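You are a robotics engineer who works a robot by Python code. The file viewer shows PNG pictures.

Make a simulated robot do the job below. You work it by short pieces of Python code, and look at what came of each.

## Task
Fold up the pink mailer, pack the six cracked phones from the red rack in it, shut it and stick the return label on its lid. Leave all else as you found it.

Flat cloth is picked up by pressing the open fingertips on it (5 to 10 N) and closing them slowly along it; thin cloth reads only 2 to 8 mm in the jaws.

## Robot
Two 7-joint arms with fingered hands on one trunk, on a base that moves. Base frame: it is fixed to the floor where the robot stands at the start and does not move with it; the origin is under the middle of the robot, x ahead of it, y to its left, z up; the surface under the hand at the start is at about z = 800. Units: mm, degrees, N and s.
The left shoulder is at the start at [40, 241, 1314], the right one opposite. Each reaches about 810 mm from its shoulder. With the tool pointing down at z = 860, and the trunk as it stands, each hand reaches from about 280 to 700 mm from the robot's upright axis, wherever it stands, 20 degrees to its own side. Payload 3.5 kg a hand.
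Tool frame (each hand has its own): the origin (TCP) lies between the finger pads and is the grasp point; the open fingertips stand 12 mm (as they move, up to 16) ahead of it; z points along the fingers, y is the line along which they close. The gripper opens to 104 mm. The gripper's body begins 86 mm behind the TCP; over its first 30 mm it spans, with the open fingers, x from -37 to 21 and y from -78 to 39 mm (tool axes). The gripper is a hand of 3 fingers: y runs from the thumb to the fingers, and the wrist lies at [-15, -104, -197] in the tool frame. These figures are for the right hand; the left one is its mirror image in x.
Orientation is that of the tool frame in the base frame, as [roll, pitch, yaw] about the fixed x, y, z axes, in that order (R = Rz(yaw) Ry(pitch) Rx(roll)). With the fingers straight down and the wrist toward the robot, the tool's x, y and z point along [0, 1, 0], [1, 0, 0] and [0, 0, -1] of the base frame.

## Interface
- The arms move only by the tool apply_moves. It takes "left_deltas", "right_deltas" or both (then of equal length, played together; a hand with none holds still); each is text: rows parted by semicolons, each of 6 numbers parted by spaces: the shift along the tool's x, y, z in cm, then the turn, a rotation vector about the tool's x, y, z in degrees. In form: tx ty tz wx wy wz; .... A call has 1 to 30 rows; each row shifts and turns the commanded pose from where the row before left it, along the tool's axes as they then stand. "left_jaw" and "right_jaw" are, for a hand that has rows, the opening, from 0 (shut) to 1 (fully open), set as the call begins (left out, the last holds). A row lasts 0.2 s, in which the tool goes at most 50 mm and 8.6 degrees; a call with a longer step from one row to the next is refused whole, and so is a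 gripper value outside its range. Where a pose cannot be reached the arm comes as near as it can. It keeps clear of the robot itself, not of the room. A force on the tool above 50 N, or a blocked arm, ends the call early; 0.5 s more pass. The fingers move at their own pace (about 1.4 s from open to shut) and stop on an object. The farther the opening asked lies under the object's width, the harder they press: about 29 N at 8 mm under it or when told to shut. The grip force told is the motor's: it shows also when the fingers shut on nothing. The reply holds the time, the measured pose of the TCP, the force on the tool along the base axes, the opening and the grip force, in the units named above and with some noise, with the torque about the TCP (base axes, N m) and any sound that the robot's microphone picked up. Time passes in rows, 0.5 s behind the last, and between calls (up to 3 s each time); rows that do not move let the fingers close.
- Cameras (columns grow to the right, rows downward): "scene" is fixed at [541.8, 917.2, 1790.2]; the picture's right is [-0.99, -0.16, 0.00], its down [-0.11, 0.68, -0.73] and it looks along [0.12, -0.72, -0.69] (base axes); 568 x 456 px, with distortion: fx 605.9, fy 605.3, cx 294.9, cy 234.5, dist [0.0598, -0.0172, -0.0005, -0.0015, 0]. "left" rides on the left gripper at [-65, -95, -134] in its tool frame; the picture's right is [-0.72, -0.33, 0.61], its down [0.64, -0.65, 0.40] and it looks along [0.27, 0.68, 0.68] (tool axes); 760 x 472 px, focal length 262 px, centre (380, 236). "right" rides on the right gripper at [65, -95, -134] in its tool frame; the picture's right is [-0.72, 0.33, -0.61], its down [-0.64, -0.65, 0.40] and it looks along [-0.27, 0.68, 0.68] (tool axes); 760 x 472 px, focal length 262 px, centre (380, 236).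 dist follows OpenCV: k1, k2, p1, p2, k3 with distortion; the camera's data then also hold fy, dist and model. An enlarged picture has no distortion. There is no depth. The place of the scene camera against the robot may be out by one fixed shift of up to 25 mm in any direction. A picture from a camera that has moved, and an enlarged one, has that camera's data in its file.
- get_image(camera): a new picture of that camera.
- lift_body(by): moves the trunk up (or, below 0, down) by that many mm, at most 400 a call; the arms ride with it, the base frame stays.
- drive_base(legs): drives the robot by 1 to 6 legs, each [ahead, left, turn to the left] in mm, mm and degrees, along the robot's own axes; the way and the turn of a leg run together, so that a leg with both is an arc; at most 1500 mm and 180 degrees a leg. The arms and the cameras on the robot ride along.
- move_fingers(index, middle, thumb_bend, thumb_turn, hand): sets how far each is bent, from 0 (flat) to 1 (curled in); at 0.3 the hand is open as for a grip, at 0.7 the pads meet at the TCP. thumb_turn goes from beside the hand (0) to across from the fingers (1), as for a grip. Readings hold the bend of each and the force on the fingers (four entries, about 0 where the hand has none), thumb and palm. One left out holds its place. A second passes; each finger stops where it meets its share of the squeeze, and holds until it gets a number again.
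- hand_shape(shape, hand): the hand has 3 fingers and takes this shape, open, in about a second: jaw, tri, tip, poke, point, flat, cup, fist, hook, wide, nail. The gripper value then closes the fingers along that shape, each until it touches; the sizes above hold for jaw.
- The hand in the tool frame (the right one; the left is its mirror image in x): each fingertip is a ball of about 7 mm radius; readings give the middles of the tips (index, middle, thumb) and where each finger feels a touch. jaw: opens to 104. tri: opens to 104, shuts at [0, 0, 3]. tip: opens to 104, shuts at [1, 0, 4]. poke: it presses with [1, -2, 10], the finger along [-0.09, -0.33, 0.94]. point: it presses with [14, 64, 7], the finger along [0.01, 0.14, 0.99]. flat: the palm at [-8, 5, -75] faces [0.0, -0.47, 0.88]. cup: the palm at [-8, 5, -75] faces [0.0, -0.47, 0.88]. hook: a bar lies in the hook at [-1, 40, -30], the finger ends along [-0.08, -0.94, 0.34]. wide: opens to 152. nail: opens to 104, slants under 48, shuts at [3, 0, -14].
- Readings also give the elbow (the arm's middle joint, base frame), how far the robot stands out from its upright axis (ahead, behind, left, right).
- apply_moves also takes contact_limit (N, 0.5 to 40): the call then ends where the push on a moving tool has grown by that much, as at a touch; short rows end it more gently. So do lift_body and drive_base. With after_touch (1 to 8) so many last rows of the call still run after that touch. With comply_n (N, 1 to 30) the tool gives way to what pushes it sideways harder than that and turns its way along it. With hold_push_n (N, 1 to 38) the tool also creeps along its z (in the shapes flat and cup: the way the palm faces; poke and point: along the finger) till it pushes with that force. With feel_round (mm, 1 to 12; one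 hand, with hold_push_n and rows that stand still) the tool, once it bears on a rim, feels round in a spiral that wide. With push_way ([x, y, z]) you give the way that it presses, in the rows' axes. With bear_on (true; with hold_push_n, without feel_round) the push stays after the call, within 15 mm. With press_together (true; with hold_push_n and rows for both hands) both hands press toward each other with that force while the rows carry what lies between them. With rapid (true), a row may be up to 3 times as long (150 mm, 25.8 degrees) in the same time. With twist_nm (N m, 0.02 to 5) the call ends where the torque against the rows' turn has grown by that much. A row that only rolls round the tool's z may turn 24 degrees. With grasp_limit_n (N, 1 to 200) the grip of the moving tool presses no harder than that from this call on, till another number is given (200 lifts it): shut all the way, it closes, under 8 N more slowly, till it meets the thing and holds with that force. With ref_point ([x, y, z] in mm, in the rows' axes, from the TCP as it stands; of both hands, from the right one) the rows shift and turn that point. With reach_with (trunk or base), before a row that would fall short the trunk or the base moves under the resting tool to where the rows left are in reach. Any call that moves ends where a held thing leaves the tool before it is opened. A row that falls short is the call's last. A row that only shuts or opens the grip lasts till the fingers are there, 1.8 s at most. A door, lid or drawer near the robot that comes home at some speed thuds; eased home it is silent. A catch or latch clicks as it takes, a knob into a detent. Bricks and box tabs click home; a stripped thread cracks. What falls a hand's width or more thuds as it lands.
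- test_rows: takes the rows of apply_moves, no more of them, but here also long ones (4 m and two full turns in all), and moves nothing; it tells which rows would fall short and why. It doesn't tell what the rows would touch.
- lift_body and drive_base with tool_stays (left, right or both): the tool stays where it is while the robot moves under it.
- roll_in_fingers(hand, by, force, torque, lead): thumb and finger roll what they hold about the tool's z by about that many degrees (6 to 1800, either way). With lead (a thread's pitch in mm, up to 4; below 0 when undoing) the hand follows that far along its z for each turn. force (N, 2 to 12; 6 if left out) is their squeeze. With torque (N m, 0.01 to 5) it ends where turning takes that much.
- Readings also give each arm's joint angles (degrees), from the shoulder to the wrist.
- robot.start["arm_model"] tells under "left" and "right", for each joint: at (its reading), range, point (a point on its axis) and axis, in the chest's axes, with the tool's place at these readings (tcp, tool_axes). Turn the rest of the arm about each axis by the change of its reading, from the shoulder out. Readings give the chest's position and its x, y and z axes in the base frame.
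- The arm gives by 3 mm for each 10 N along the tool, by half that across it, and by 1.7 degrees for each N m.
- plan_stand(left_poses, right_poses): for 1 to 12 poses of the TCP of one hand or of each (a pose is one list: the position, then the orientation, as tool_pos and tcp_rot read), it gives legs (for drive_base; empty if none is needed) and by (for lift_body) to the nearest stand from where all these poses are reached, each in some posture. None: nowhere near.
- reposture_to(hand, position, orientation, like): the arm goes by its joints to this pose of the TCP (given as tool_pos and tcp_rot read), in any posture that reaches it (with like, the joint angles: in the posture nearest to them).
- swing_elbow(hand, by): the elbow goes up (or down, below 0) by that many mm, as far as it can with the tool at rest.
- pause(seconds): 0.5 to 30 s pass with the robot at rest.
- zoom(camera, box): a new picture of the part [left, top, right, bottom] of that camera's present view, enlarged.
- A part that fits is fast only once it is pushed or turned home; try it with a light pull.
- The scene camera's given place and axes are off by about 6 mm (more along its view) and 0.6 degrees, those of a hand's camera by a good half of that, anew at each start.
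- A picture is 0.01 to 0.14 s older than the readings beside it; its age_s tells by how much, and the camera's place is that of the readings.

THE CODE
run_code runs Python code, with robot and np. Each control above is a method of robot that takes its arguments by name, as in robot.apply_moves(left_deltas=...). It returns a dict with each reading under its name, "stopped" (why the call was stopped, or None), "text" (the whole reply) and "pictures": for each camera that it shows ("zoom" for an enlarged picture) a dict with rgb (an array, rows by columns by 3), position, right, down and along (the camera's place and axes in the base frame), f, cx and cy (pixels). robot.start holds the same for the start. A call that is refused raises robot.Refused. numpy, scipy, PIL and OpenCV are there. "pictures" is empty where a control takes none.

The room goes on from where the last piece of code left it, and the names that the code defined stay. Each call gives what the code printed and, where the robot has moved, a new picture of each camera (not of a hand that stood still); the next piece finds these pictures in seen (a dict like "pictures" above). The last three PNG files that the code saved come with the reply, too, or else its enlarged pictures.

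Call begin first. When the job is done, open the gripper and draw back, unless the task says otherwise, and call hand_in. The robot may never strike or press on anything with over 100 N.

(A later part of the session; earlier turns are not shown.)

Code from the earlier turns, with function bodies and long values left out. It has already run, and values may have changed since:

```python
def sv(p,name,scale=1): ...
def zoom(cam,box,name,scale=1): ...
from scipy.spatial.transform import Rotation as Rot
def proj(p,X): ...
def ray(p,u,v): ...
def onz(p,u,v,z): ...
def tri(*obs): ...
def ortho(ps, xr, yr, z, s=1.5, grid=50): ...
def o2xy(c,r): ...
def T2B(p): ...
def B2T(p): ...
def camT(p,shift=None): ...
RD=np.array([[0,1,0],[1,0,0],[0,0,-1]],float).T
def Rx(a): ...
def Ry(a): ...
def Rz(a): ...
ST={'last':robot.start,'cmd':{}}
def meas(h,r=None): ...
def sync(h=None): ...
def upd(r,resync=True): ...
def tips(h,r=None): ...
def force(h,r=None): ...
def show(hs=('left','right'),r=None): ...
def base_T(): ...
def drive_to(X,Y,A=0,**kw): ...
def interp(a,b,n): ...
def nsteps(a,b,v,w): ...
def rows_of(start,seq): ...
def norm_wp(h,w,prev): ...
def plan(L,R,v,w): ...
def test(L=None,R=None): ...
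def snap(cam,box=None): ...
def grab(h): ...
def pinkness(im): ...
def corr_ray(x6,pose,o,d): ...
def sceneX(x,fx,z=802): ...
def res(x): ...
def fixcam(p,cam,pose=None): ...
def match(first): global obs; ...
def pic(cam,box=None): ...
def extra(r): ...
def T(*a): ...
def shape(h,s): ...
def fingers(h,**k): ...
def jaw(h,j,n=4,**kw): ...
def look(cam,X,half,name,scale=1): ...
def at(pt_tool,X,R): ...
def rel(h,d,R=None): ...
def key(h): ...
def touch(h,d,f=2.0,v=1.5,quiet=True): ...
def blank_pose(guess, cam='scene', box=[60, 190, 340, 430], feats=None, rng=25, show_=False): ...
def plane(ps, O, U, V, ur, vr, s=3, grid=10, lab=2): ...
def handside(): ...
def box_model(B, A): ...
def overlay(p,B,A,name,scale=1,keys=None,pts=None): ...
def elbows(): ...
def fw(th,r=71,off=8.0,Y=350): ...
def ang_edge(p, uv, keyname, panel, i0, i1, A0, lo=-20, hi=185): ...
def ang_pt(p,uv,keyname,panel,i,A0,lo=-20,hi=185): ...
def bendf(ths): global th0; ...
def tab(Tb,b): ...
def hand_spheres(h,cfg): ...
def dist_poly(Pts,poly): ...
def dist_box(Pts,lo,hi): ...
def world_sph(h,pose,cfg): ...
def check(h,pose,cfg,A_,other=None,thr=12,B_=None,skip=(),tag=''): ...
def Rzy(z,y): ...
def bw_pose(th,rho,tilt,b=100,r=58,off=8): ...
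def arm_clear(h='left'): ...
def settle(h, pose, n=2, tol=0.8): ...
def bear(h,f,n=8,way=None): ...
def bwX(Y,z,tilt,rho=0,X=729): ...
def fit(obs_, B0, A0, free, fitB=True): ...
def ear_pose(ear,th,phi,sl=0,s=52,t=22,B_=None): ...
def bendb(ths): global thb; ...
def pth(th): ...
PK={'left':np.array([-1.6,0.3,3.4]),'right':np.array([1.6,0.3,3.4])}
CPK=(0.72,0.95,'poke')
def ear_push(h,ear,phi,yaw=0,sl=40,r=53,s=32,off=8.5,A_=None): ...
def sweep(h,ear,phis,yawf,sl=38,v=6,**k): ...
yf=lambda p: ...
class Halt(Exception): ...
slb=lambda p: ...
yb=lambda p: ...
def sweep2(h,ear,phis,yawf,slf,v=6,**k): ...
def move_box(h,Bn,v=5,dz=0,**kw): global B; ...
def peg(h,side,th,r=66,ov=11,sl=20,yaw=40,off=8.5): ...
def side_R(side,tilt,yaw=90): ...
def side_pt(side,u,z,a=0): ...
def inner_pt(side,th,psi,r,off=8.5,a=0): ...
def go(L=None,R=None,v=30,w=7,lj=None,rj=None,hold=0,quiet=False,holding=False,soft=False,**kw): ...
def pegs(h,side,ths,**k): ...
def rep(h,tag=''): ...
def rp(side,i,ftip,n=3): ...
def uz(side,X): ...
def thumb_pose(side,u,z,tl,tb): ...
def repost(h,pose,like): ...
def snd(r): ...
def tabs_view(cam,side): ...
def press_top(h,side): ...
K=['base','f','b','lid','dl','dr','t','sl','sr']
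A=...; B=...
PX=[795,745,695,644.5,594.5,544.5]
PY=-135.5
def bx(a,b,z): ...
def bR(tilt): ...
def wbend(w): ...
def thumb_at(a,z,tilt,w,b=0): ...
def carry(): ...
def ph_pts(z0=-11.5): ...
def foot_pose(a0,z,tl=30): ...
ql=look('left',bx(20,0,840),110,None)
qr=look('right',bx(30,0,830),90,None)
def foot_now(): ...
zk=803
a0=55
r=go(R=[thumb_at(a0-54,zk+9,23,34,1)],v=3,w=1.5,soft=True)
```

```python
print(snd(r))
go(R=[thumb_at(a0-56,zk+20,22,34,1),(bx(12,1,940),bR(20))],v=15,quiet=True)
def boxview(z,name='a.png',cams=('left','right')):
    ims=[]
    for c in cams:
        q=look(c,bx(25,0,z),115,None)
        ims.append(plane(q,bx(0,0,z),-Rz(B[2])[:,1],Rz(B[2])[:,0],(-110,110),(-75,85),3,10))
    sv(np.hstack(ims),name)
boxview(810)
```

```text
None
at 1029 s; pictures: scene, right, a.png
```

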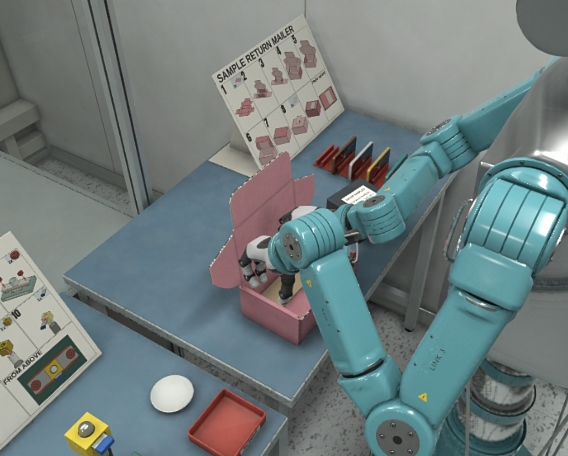

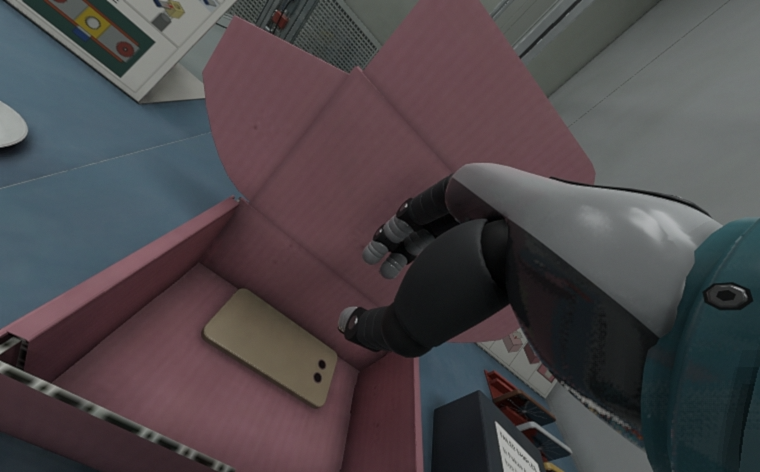

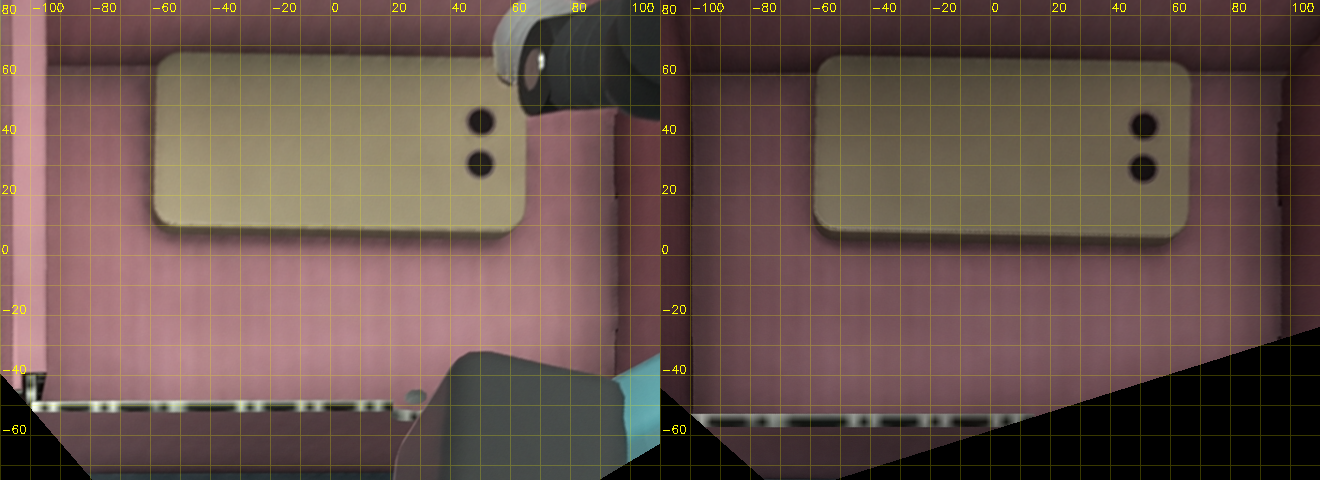

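```python
def pick(i):
    x=PX[i]-0.5
    go(R=[(bx(10,1,965),bR(20)),((605,120,965),bR(5)),((min(x,620),PY+50,960),RD),((x,PY,930),RD),((x,PY,885),RD)],v=28,rj=0.27,quiet=True)
    arm_clear('right')
    r=go(R=((x,PY,850),RD),v=4,contact_limit=3,quiet=True)
    if r['stopped']: raise Halt('touch on the way down')
    r=jaw('right',0.0,6,grasp_limit_n=14); show(['right'])
    if not(2<r['right_gripper_width']<8): raise Halt('no phone')
    return meas('right')[0][2]
def lay(k,zg,a0=56):
    zk=803+7.8*k
    fp=lambda a,z: at((0,-3.9,zg-803.0),bx(a,1,z),bR(30))
    go(R=[fp(50,max(860,zk+30)),fp(a0-1,zk+7)],v=12,holding=True,quiet=True)
    r=touch('right',(0,0,-14),f=1.5,v=1.0)
    p,R=meas('right'); f=Rz(-B[2])@(p+R@[0,-3.9,zg-803.0]-np.array([B[0],B[1],0])); print('foot',f,'expected',zk,force('right'))
    if not r['stopped'] or abs(f[2]-zk)>3.5: raise Halt('foot height')
    r=jaw('right',20/104,3); print(r['right_finger forces'],snd(r))
    r=go(R=[thumb_at(17,zk+22,27,20,1)],v=3,w=1.5,quiet=True,soft=True); print(r['right_finger forces'],snd(r))
    r=jaw('right',34/104,3); print(r['right_finger forces'],snd(r))
    r=go(R=[thumb_at(2,zk+9,24,34,1),thumb_at(-2,zk+4,23,34,1),thumb_at(-13,zk+4,22,34,1)],v=2,w=1.5,soft=True,quiet=True); print(r['right_finger forces'],snd(r),force('right'))
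    go(R=[thumb_at(-13,zk+20,22,34,1),(bx(12,1,945),bR(20))],v=15,quiet=True)
zg=pick(1); carry(); lay(1,zg); boxview(818)
```

```text
right elbow [ 380. -216. 1166.] wrist [ 640. -151. 1082.] {}
R p [ 745.2 -136.2  852.1] z [ 0.  0. -1.] y [ 1. -0.  0.] F [ 1.  -0.4 -0.1] w 5.0 gf 14.3 ff [8.2, 4.7, 0.0, 0.1, 12.7, 0.0]
  stop: None ['right_touch: [[5.8, 3.9, 3.2], [-11.0, 3.7, 3.5], [-0.2, -4.1, 3.6]]', 'stops so far: 1']
R p [615.7 327.5 956.3] z [ 0.5  -0.02 -0.87] y [ 0.86 -0.04  0.5 ] F [-0.1 -0.4 -1.6] w 5.5 gf 14.2 ff [7.7, 5.2, 0.0, 0.0, 13.4, 0.0]
  stop: None ['right_touch: [[5.9, 4.4, 2.6], [-9.8, 3.3, 3.4], [0.5, -3.6, 3.4]]', 'stops so far: 1']
right elbow [ 416.   41. 1071.] wrist [ 426.  321. 1075.] {}
  (touch)
foot [ 55.97   0.95 810.53] expected 810.8 [-0.65  0.28 -0.6 ]
[0.1, 0.1, 0.0, 0.0, 0.5, 0.0] None
[0.0, 0.0, 0.0, 0.1, 0.4, 0.1] None
[0.1, 0.1, 0.1, 0.1, 0.9, 0.1] None
[0.0, 0.1, 0.0, 0.0, 0.0, 0.1] None [ 0.48 -0.13  0.5 ]
at 1063 s; pictures: scene, right, a.png
```

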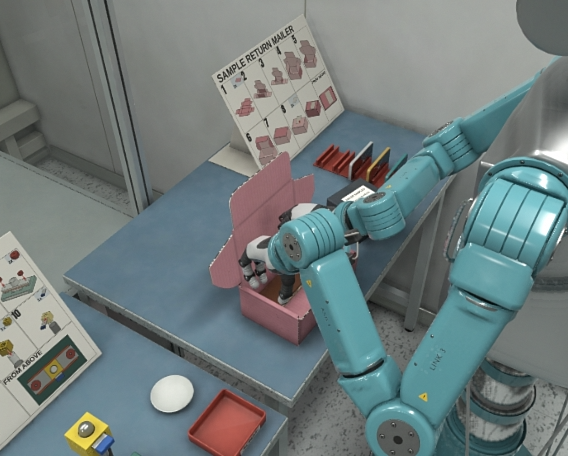

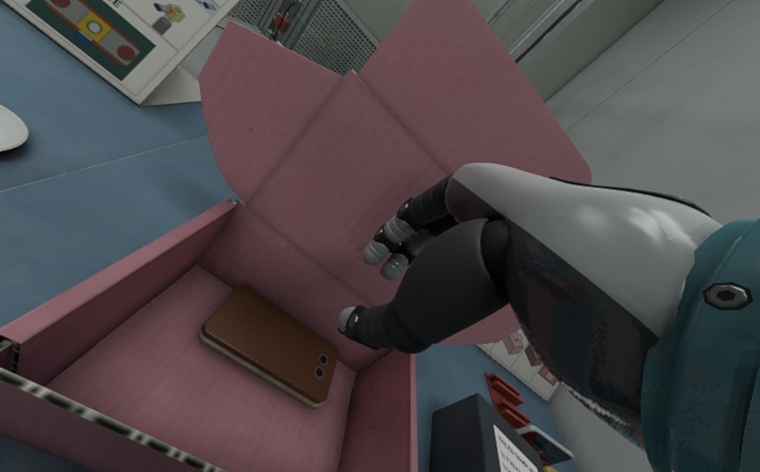

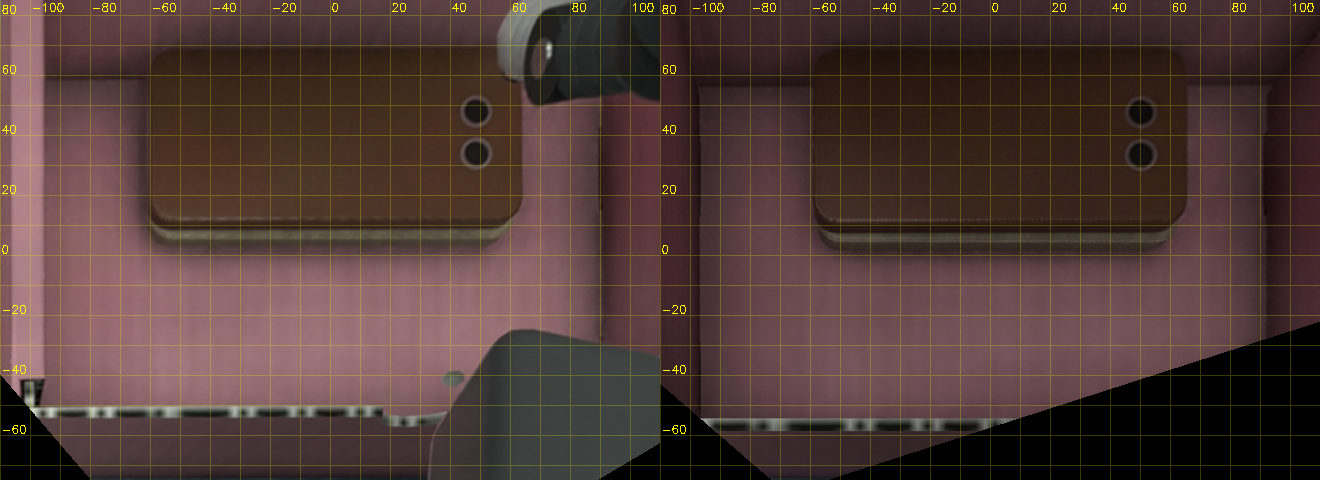

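```python
zg=pick(2); carry(); lay(2,zg); boxview(826)
```

```text
right elbow [ 344. -245. 1180.] wrist [ 590. -152. 1081.] {}
R p [ 695.  -136.6  849. ] z [-0. -0. -1.] y [ 1.  0. -0.] F [ 1.3 -0.6 -1. ] w 3.5 gf 14.2 ff [7.3, 5.3, 0.0, 0.0, 12.2, 0.0]
  stop: None ['right_touch: [[5.9, 2.9, 4.1], [-11.1, 2.2, 4.0], [0.5, -5.1, 3.1]]', 'stops so far: 1']
R p [614.  327.1 954.6] z [ 0.5  -0.02 -0.87] y [ 0.87 -0.05  0.5 ] F [-0.2 -0.3 -1.6] w 2.3 gf 14.2 ff [8.0, 5.2, 0.0, 0.1, 14.1, 0.0]
  stop: None ['right_touch: [[6.2, 2.4, 4.4], [-11.2, 1.6, 4.7], [-0.8, -5.1, 2.9]]', 'stops so far: 1']
right elbow [ 411.   42. 1072.] wrist [ 425.  321. 1073.] {}
  (touch)
foot [ 53.29   0.27 817.81] expected 818.6 [ 0.43  0.28 -0.2 ]
[0.0, 0.0, 0.0, 0.0, 0.3, 0.0] None
[0.0, 0.0, 0.0, 0.0, 0.4, 0.0] None
[0.0, 0.0, 0.1, 0.1, 0.6, 0.0] None
[0.1, 0.0, 0.0, 0.0, 0.0, 0.1] None [-0.39 -0.37  1.  ]
at 1095 s; pictures: scene, right, a.png
```

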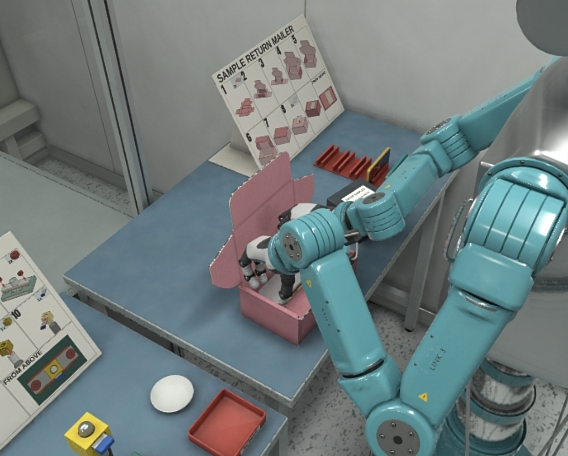

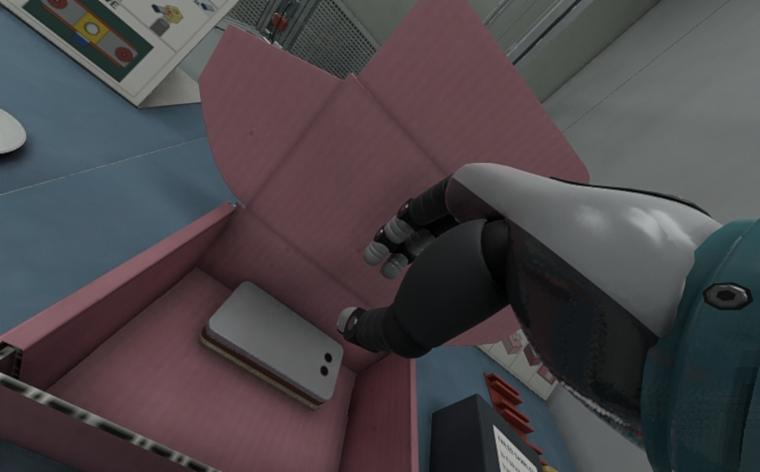

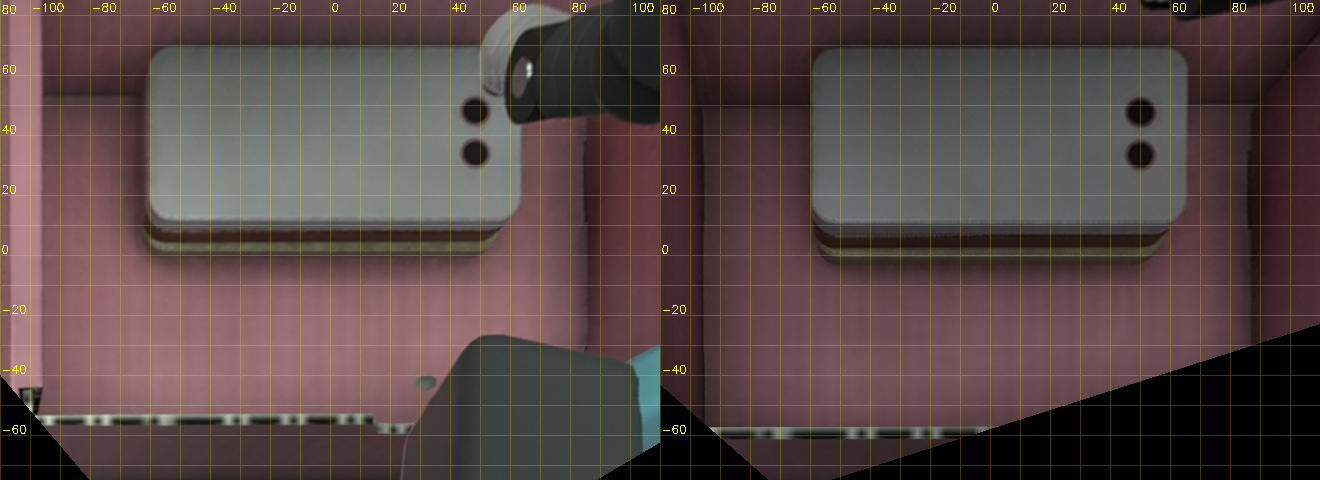

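```python
Lp=ST['cmd']['left']
go(R=(bx(12,1,985),bR(15)),quiet=True)
drive_to(135,255); go(L=Lp,quiet=True); arm_clear('left')
PX=[795,745,695,643.8,593.8,543.8]
zg=pick(3); carry(); lay(3,zg); boxview(834)
```

```text
base [134.88 257.17   0.25] None ['stops so far: 1']
left elbow [ 259.  619. 1033.] wrist [ 457.  542. 1216.] {}
right elbow [ 301. -243. 1199.] wrist [ 542. -151. 1083.] {}
R p [ 647.3 -137.   848.7] z [-0. -0. -1.] y [ 1.  0. -0.] F [ 1.7 -2.   1. ] w 0.0 gf 13.6 ff [12.8, 3.9, 0.0, 0.0, 15.1, 0.0]
  stop: None ['right_touch: [[8.1, 2.4, 5.2], [-9.8, 2.3, 3.7], [0.3, -6.2, 2.7]]', 'stops so far: 1']
Traceback (most recent call last):
  File "code110", line 5, in <module>
    zg=pick(3); carry(); lay(3,zg); boxview(834)
  File "code108", line 8, in pick
    if not(2<r['right_gripper_width']<8): raise Halt('no phone')
                                          ^^^^^^^^^^^^^^^^^^^^^^
Halt: no phone
at 1108 s; pictures: scene, right
```

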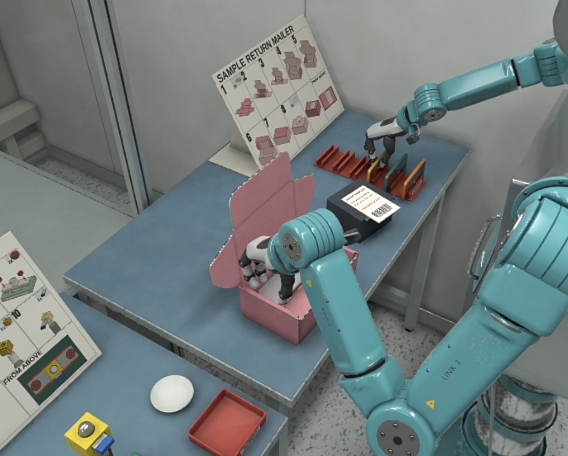

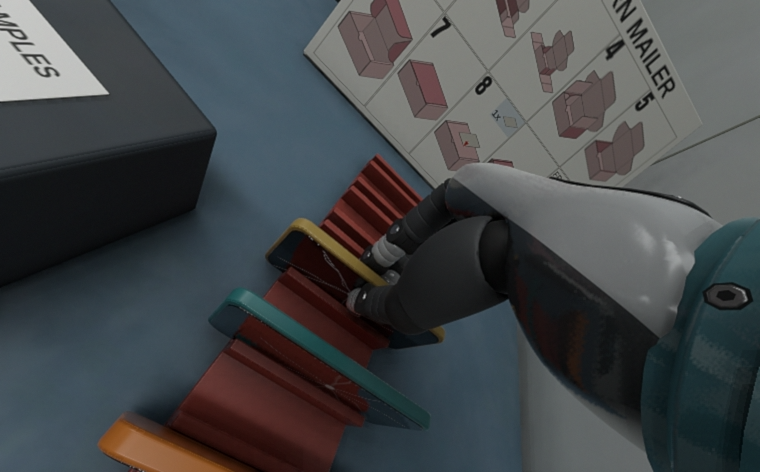

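```python
jaw('right',0.22,3)
def fixup(h,pose,n=2):
    for i in range(n):
        upd(robot.pause(seconds=0.5),False); m=meas(h); e=pose[0]-m[0]; er=np.degrees(Rot.from_matrix(m[1].T@pose[1]).magnitude())
        if np.linalg.norm(e)<1.0 and er<0.6: break
        ST['cmd'][h]=m; go(**{key(h):pose},v=4,quiet=True)
    ST['cmd'][h]=pose
go(R=rel('right',(0,0,3)),v=3,quiet=True)
fixup('right',(np.array([644.3,PY,851.5]),RD)); show(['right'])
r=jaw('right',0.0,6,grasp_limit_n=14); show(['right'])
```

```text
R p [ 644.4 -136.3  851. ] z [-0.01 -0.   -1.  ] y [ 1.    0.   -0.01] F [ 0.1 -0.4  0.3] w 23.1 gf 0.0 ff [0.0, 0.1, 0.1, 0.0, 0.0, 0.0]
  stop: None ['stops so far: 1']
R p [ 644.6 -136.3  850.9] z [-0.01 -0.   -1.  ] y [ 1.    0.   -0.01] F [-0.1 -0.5  0.4] w 4.5 gf 14.9 ff [7.7, 4.8, 0.1, 0.0, 12.3, 0.0]
  stop: None ['right_touch: [[6.0, 3.2, 3.1], [-11.2, 1.8, 3.7], [-0.7, -5.4, 3.2]]', 'stops so far: 1']
at 1113 s; pictures: scene, right
```

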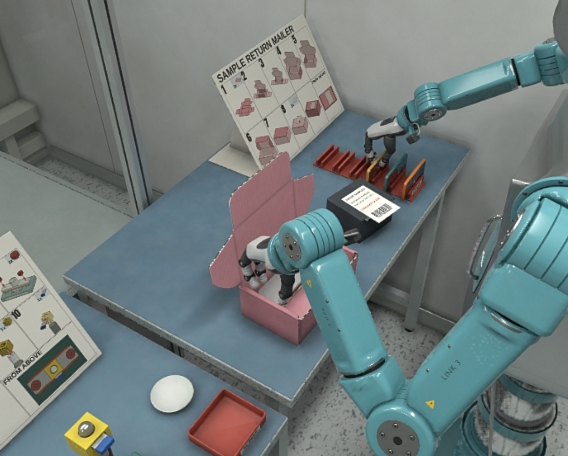

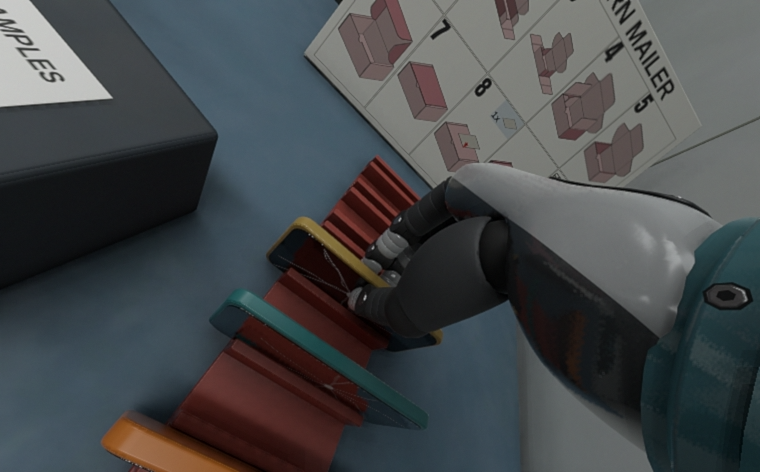

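```python
def pick(i):
    x=PX[i]-0.3
    go(R=[(bx(10,1,965),bR(20)),((605,120,965),bR(5)),((min(x,620),PY+50,960),RD),((x,PY,930),RD),((x,PY,885),RD)],v=28,rj=0.27,quiet=True)
    fixup('right',(np.array([x,PY,885]),RD)); arm_clear('right')
    r=go(R=((x,PY,850.5),RD),v=4,contact_limit=3,quiet=True)
    if r['stopped']: raise Halt('touch on the way down')
    r=jaw('right',0.0,6,grasp_limit_n=14); show(['right'])
    if not(1.5<r['right_gripper_width']<8): raise Halt('check pinch')
    return meas('right')[0][2]
zg=meas('right')[0][2]; carry(); fixup('right',(bx(15,1,955),bR(30))); lay(3,zg); boxview(834)
```

```text
R p [618.  324.9 955.4] z [ 0.5  -0.03 -0.87] y [ 0.86 -0.04  0.5 ] F [-0.1 -1.2 -0.7] w 4.7 gf 13.8 ff [6.7, 5.4, 0.0, 0.0, 12.9, 0.1]
  stop: None ['right_touch: [[6.4, 3.7, 3.5], [-11.5, 1.7, 3.7], [0.2, -5.9, 3.3]]', 'stops so far: 1']
right elbow [ 399.   41. 1096.] wrist [ 429.  320. 1074.] {}
  (touch)
foot [ 55.02   0.81 827.17] expected 826.4 [ 0.02 -0.32  0.6 ]
[0.0, 0.0, 0.0, 0.0, 0.4, 0.0] None
[0.0, 0.0, 0.0, 0.0, 0.5, 0.1] None
[0.0, 0.0, 0.1, 0.0, 0.1, 0.1] None
[0.0, 0.0, 0.1, 0.0, 0.2, 0.1] None [ 0.26  0.43 -0.4 ]
at 1137 s; pictures: scene, right, a.png
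```

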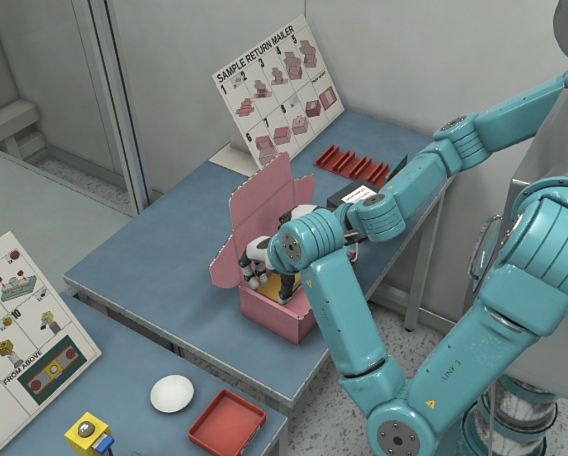

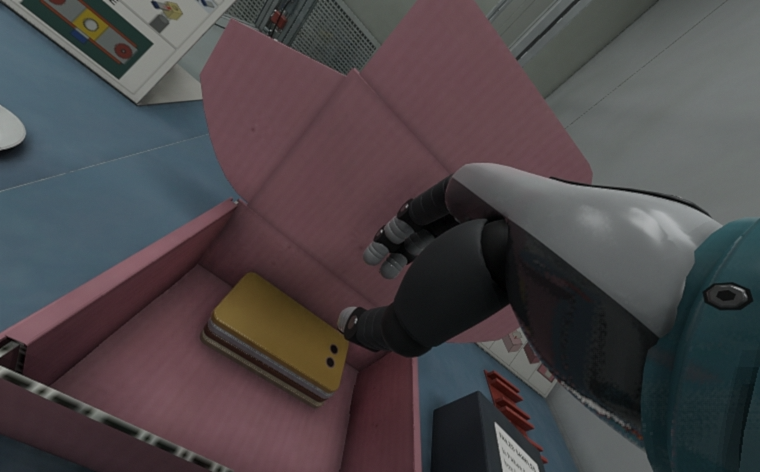

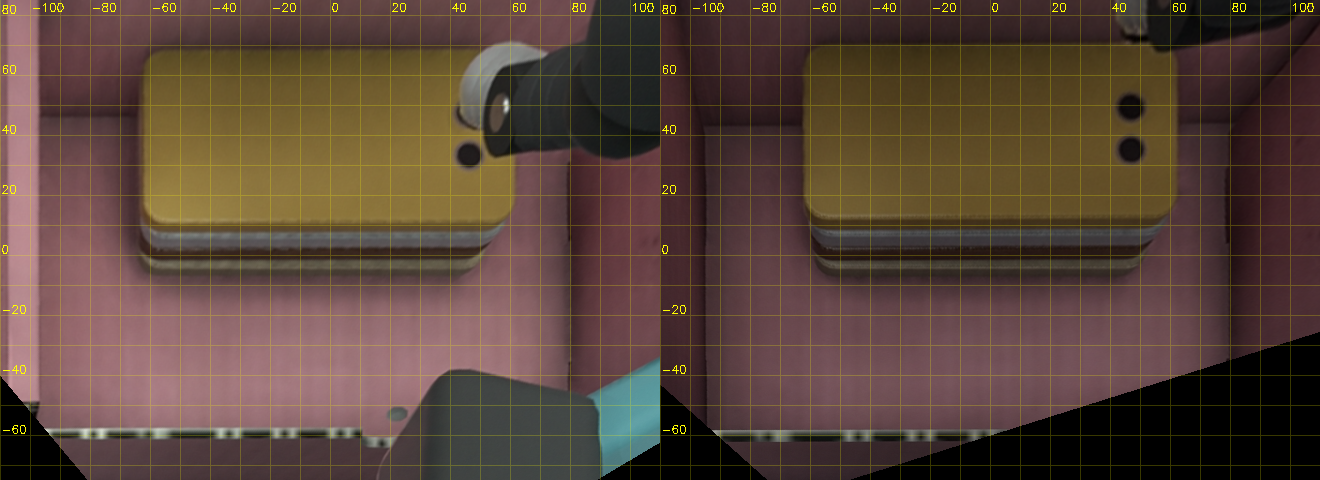

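```python
zg=pick(4); carry(); fixup('right',(bx(15,1,955),bR(30))); lay(4,zg); boxview(842)
```

```text
right elbow [ 265. -257. 1206.] wrist [ 490. -148. 1084.] {'wall': 88}
R p [ 591.7 -135.5  850.4] z [-0.   -0.01 -1.  ] y [ 1. -0. -0.] F [ 0.6 -0.4  0.3] w 3.7 gf 13.9 ff [8.6, 5.4, 0.2, 0.0, 12.6, 0.0]
  stop: None ['right_touch: [[5.2, 3.5, 4.1], [-10.9, 2.6, 4.0], [-0.1, -5.2, 2.2]]', 'stops so far: 1']
R p [616.4 325.8 952.4] z [ 0.49 -0.03 -0.87] y [ 0.87 -0.05  0.49] F [ 0.1  0.6 -1.2] w 3.7 gf 13.9 ff [8.3, 4.5, 0.1, 0.0, 13.4, 0.0]
  stop: None ['right_touch: [[6.0, 2.5, 4.0], [-10.5, 2.3, 4.4], [0.5, -5.5, 2.2]]', 'stops so far: 1']
right elbow [ 389.   46. 1084.] wrist [ 428.  322. 1073.] {}
  (touch)
foot [ 56.17   1.83 834.77] expected 834.2 [-0.59 -0.13  0.8 ]
[0.0, 0.0, 0.0, 0.0, 0.4, 0.0] None
[0.1, 0.0, 0.1, 0.1, 0.5, 0.0] None
[0.1, 0.0, 0.0, 0.0, 0.1, 0.1] None
[0.0, 0.1, 0.1, 0.0, 0.0, 0.0] None [-0.56 -0.22  1.6 ]
at 1173 s; pictures: scene, right, a.png
```

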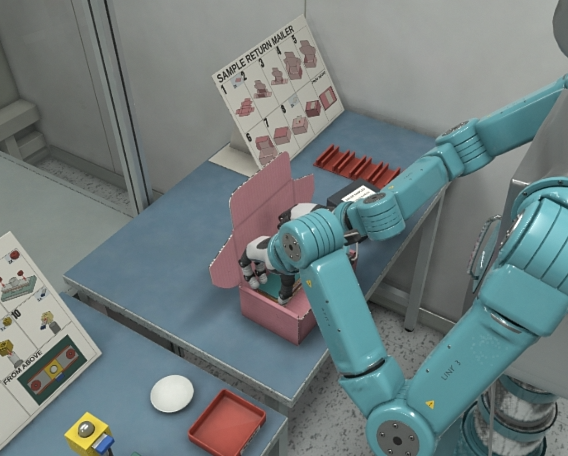

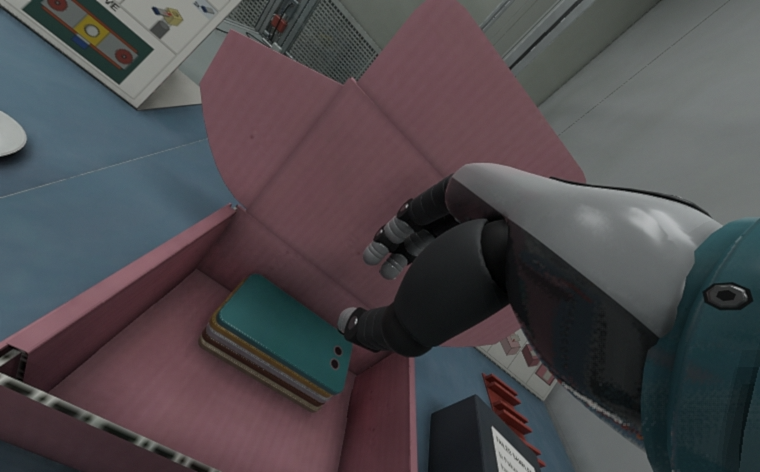

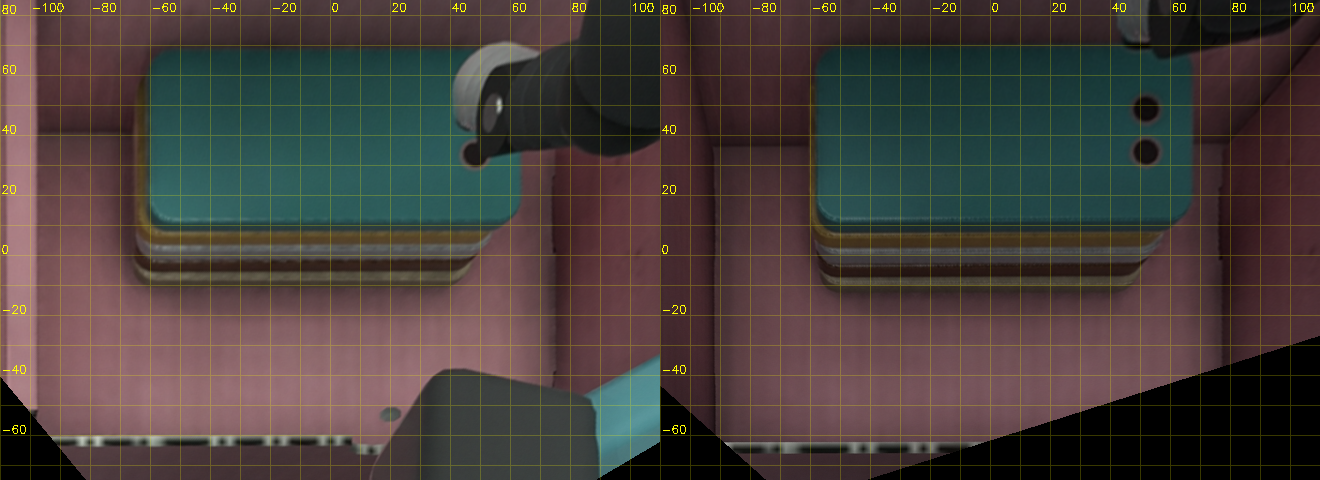

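```python
PX[5]=543
zg=pick(5); carry(); fixup('right',(bx(15,1,955),bR(30))); lay(5,zg); boxview(850)
look('scene',[680,-140,830],130,'b.png',1.5);
```

```text
right elbow [ 228. -275. 1222.] wrist [ 438. -151. 1082.] {'wall': 70}
R p [ 542.7 -135.2  851.4] z [ 0.  0. -1.] y [ 1. -0. -0.] F [-0.7  0.1  0.3] w 4.6 gf 14.5 ff [8.1, 4.9, 0.0, 0.0, 12.7, 0.1]
  stop: None ['right_touch: [[6.0, 4.4, 3.8], [-10.1, 3.4, 3.9], [0.2, -5.0, 2.2]]', 'stops so far: 1']
R p [618.1 326.  958.2] z [ 0.5  -0.03 -0.86] y [ 0.86 -0.05  0.5 ] F [ 0.6 -0.1 -1.3] w 3.1 gf 13.9 ff [8.9, 3.7, 0.0, 0.1, 13.2, 0.0]
  stop: None ['right_touch: [[6.3, 4.3, 4.5], [-11.6, 3.8, 4.3], [0.0, -4.5, 3.3]]', 'stops so far: 1']
right elbow [ 379.   43. 1074.] wrist [ 428.  321. 1076.] {}
  (touch)
foot [ 52.78   2.05 842.06] expected 842.0 [0.39 0.37 0.4 ]
[0.0, 0.0, 0.0, 0.0, 0.4, 0.0] None
[0.0, 0.1, 0.0, 0.0, 0.5, 0.0] None
[0.0, 0.0, 0.0, 0.0, 0.0, 0.1] None
[0.0, 0.1, 0.1, 0.1, 0.0, 0.0] None [-1.17 -0.04 -0.4 ]
at 1208 s; pictures: scene, right, a.png, b.png
```

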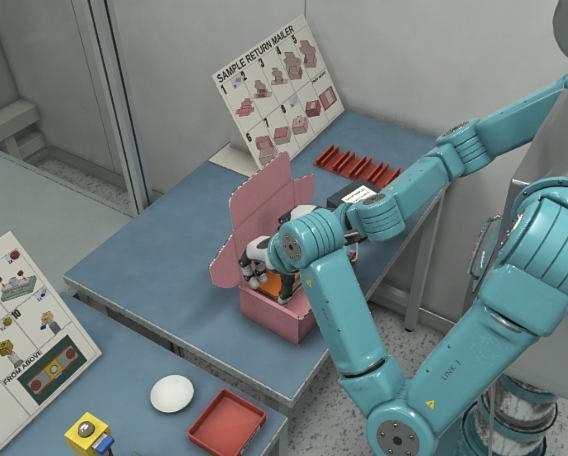

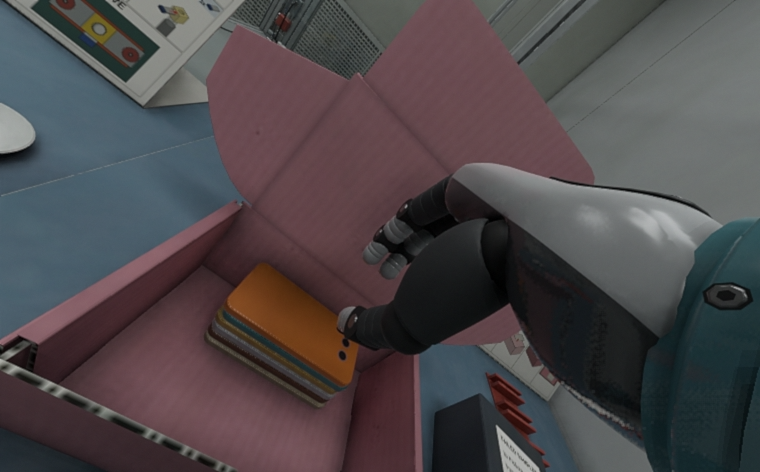

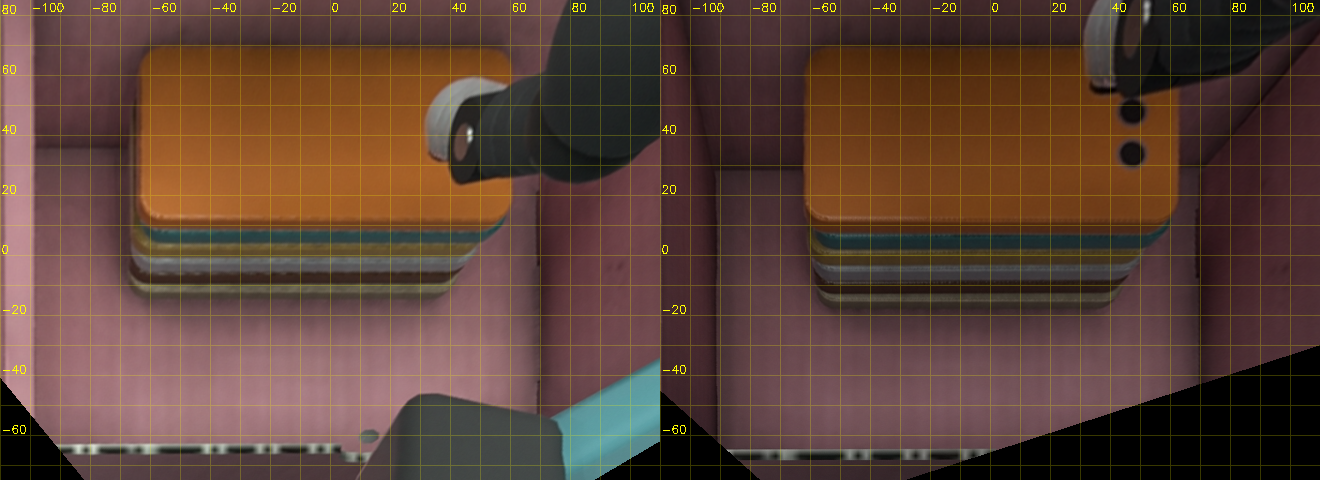

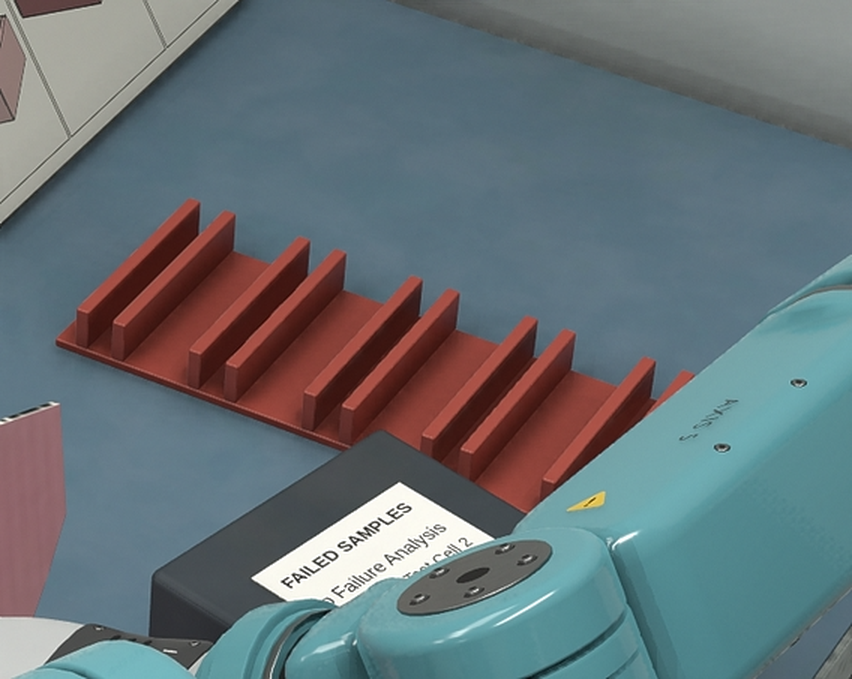

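```python
print(CPK,PK)
go(R=(bx(-40,-60,1000),bR(10)),quiet=True)
pl=pic('left'); pr=pic('right'); ps=pic('scene',[180,120,400,340])
overlay(pl,B,A,'a.png',1.5,keys=K); overlay(pr,B,A,'b.png',1.5,keys=K); overlay(ps,B,A,'c.png',1.7,keys=K)
def lidF(A_):
    P,F=box_model(B,A_); return F
def lean(h,roll,tilt=0,yaw=0):
    s=1 if h=='left' else -1
    return Rz(B[2])@Rz(-s*yaw)@Rx(-s*roll)@Ry(-tilt)@RD
print(lean('left',45)[:,2],lean('right',25)[:,2])
def hold_pose(h,A_,b=0,s=35,roll=25):
    o,d,n,ax=lidF(A_)['t']; return (o+d*s+ax*b, lean(h,roll,-(90-A_['b'])+0) @ np.eye(3))
def pk_t(h): 
    p=np.array([1.6,0.3,3.4]); p[0]*= (1 if h=='right' else -1); return p
def dust_pose(h,A_,al,e=62,r=85,roll=45,tilt=0,yaw=0,off=8):
    k='dl' if h=='left' else 'dr'
    o,ed,ne,d=lidF({**A_,k:al})[k]
    return at(pk_t(h),o+d*r+ed*e-ne*off,lean(h,roll,tilt,yaw))
A1={**A,'lid':-6,'t':0}
hp=hold_pose('right',A1); print(hp[0])
check('right',hp,(0.7,0.7,0.7),A1,thr=14,tag='hold')
for roll in (45,60):
  for al in (0,20,45,70,90,115,135,142):
    check('left',dust_pose('left',A1,al,roll=roll),CPK,{**A1,'dl':al},other=(hp,(0.7,0.7,0.7)),thr=14,tag=str((roll,al)))
```

```text
(0.72, 0.95, 'poke') {'left': array([-1.6,  0.3,  3.4]), 'right': array([1.6, 0.3, 3.4])}
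[-0.03 -0.71 -0.71] [ 0.02  0.42 -0.91]
[ 693.37  322.01 1053.71]
hold ind/t -1; mid/t -0; thu/t -0
(45, 0) ind/dl 3; mid/dl 12; thu/dl 8
(45, 20) ind/dl 3; thu/dl 8
(45, 45) ind/dl 2; thu/dl 11
(45, 70) ind/dl 0
(45, 90) ind/dl -1
(45, 115) ind/dl -2
(45, 135) mid/lid 12; ind/dl -3; mid/dl 2
(45, 142) mid/lid 7; ind/dl -3; mid/dl -3
(60, 0) ind/dl 3; thu/dl 11
(60, 20) ind/dl 3; thu/dl 11
(60, 45) ind/dl 3
(60, 70) ind/dl 1
(60, 90) ind/dl 0
(60, 115) ind/dl -1
(60, 135) mid/lid 11; ind/dl -2; mid/dl 3
(60, 142) mid/lid 6; ind/dl -2; mid/dl -3
at 1210 s; pictures: scene, right, a.png, b.png, c.png
```

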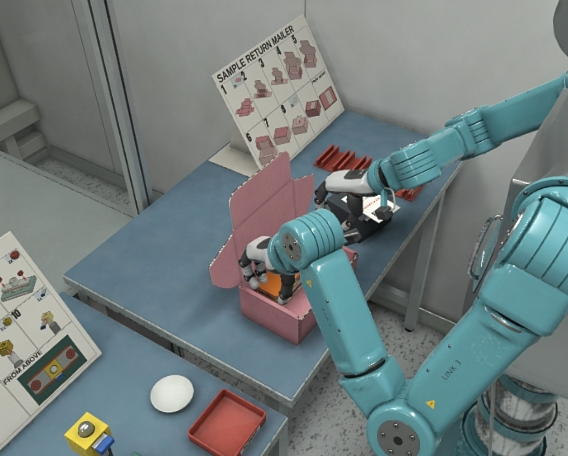

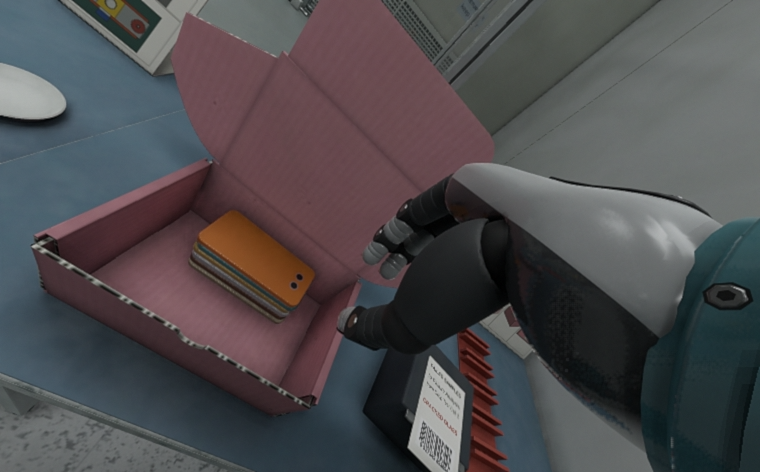

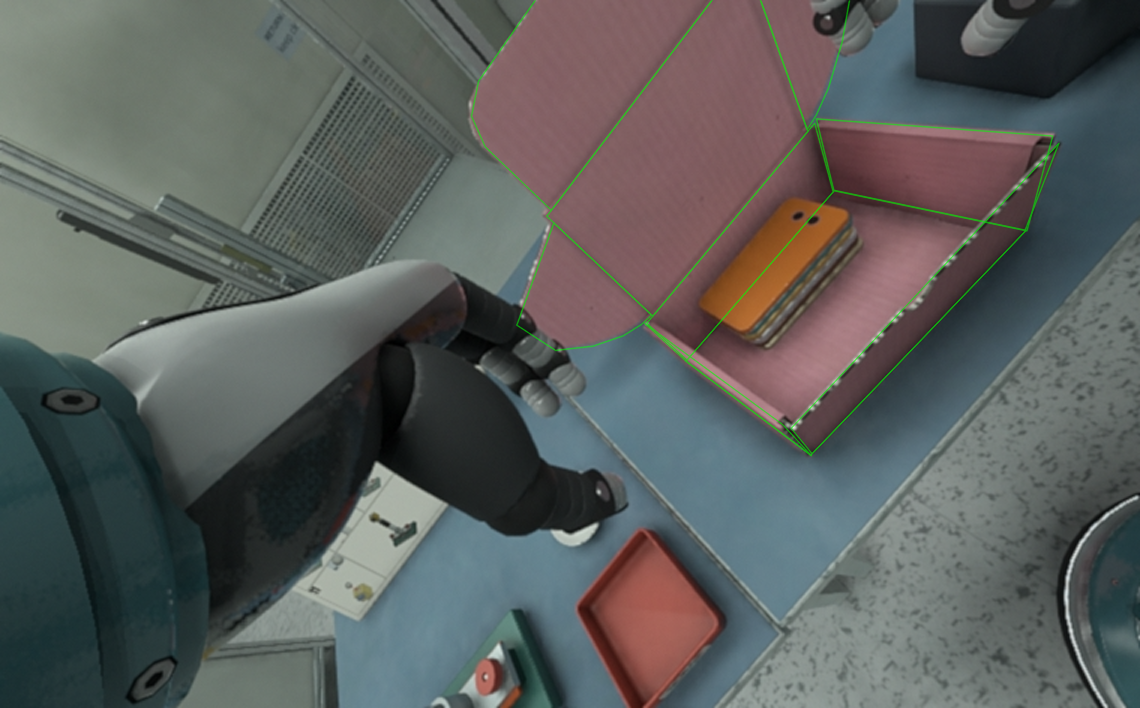

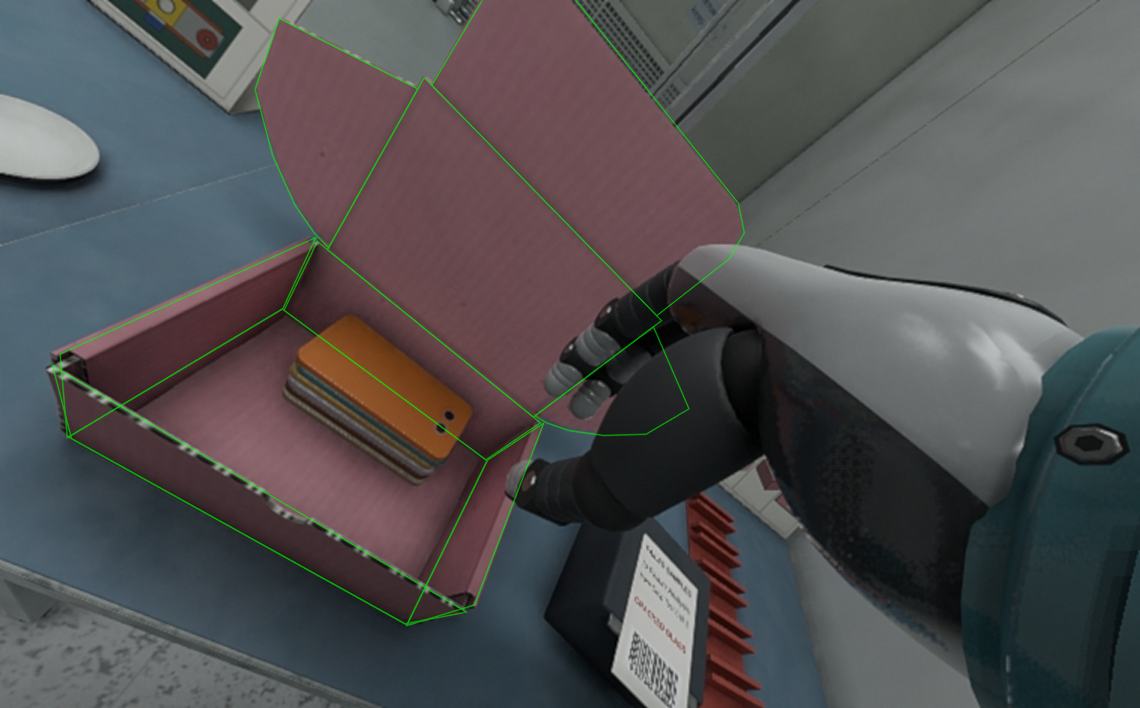

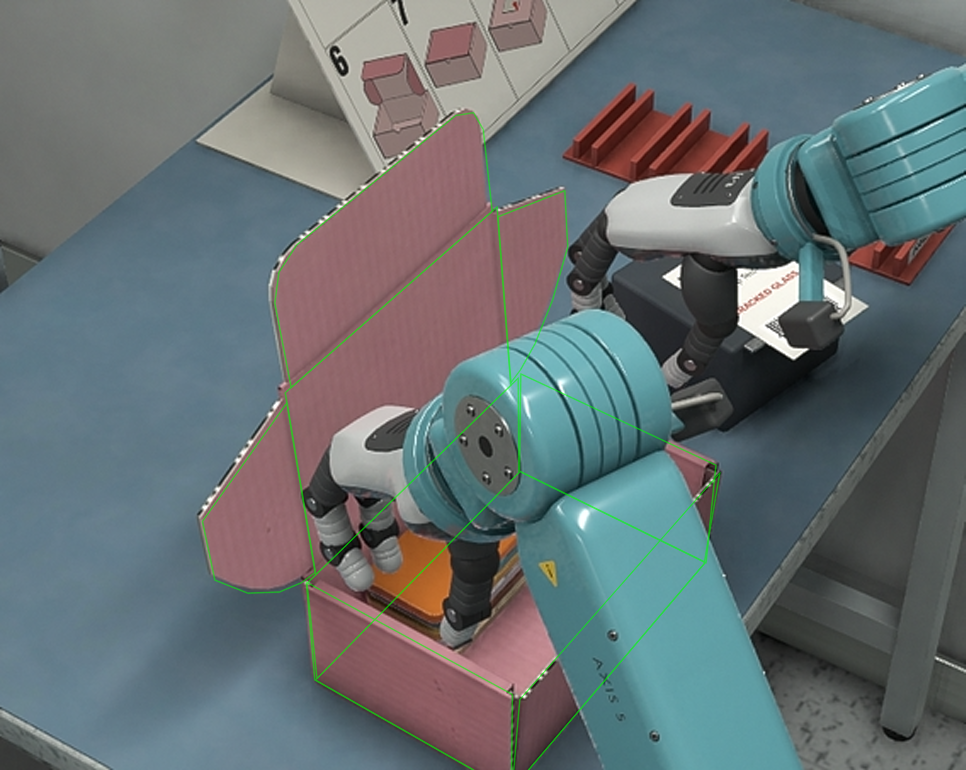

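```python
def tl_of(al): return float(np.interp(al,[30,115],[0,25]))
def dpose(h,A_,al,**k): return dust_pose(h,A_,al,roll=50,tilt=tl_of(al),**k)
for al in (0,20,45,70,90,115,135,142):
    check('left',dpose('left',A1,al),CPK,{**A1,'dl':al},other=(hp,(0.7,0.7,0.7)),thr=12,tag=str(al))
hp0=hold_pose('right',A)
pre=(hp0[0]-hp0[1][:,2]*75,hp0[1])
lp0=dpose('left',A1,0,off=17); lpre=(lp0[0]-lp0[1][:,2]*60,lp0[1])
Rway=[(bx(-30,-50,1120),lean('right',15)),pre]
Lway=[(np.array([600,545,1040.]),lean('left',30)),lpre]
test(L=Lway+[lp0]+[dpose('left',A1,al) for al in (0,45,90,137)],R=Rway+[hp0]+[hp]*4)
```

```text
0 ind/dl 3; thu/dl 9
20 ind/dl 3; thu/dl 9
45 ind/dl 2
70 ind/dl 1
90 ind/dl 0
115 ind/dl -0
135 ind/dl -1
142 ind/dl -1
every row is in reach
left fingertips at the last pose, as now bent (base frame): [[759.0, 111.0, 984.0], [764.0, 120.0, 971.0], [707.0, 120.0, 963.0]]
right fingertips at the last pose, as now bent (base frame): [[789.0, 39.0, 1052.0], [782.0, 25.0, 1044.0], [742.0, 54.0, 1051.0]]
at 1210 s; pictures: scene
```

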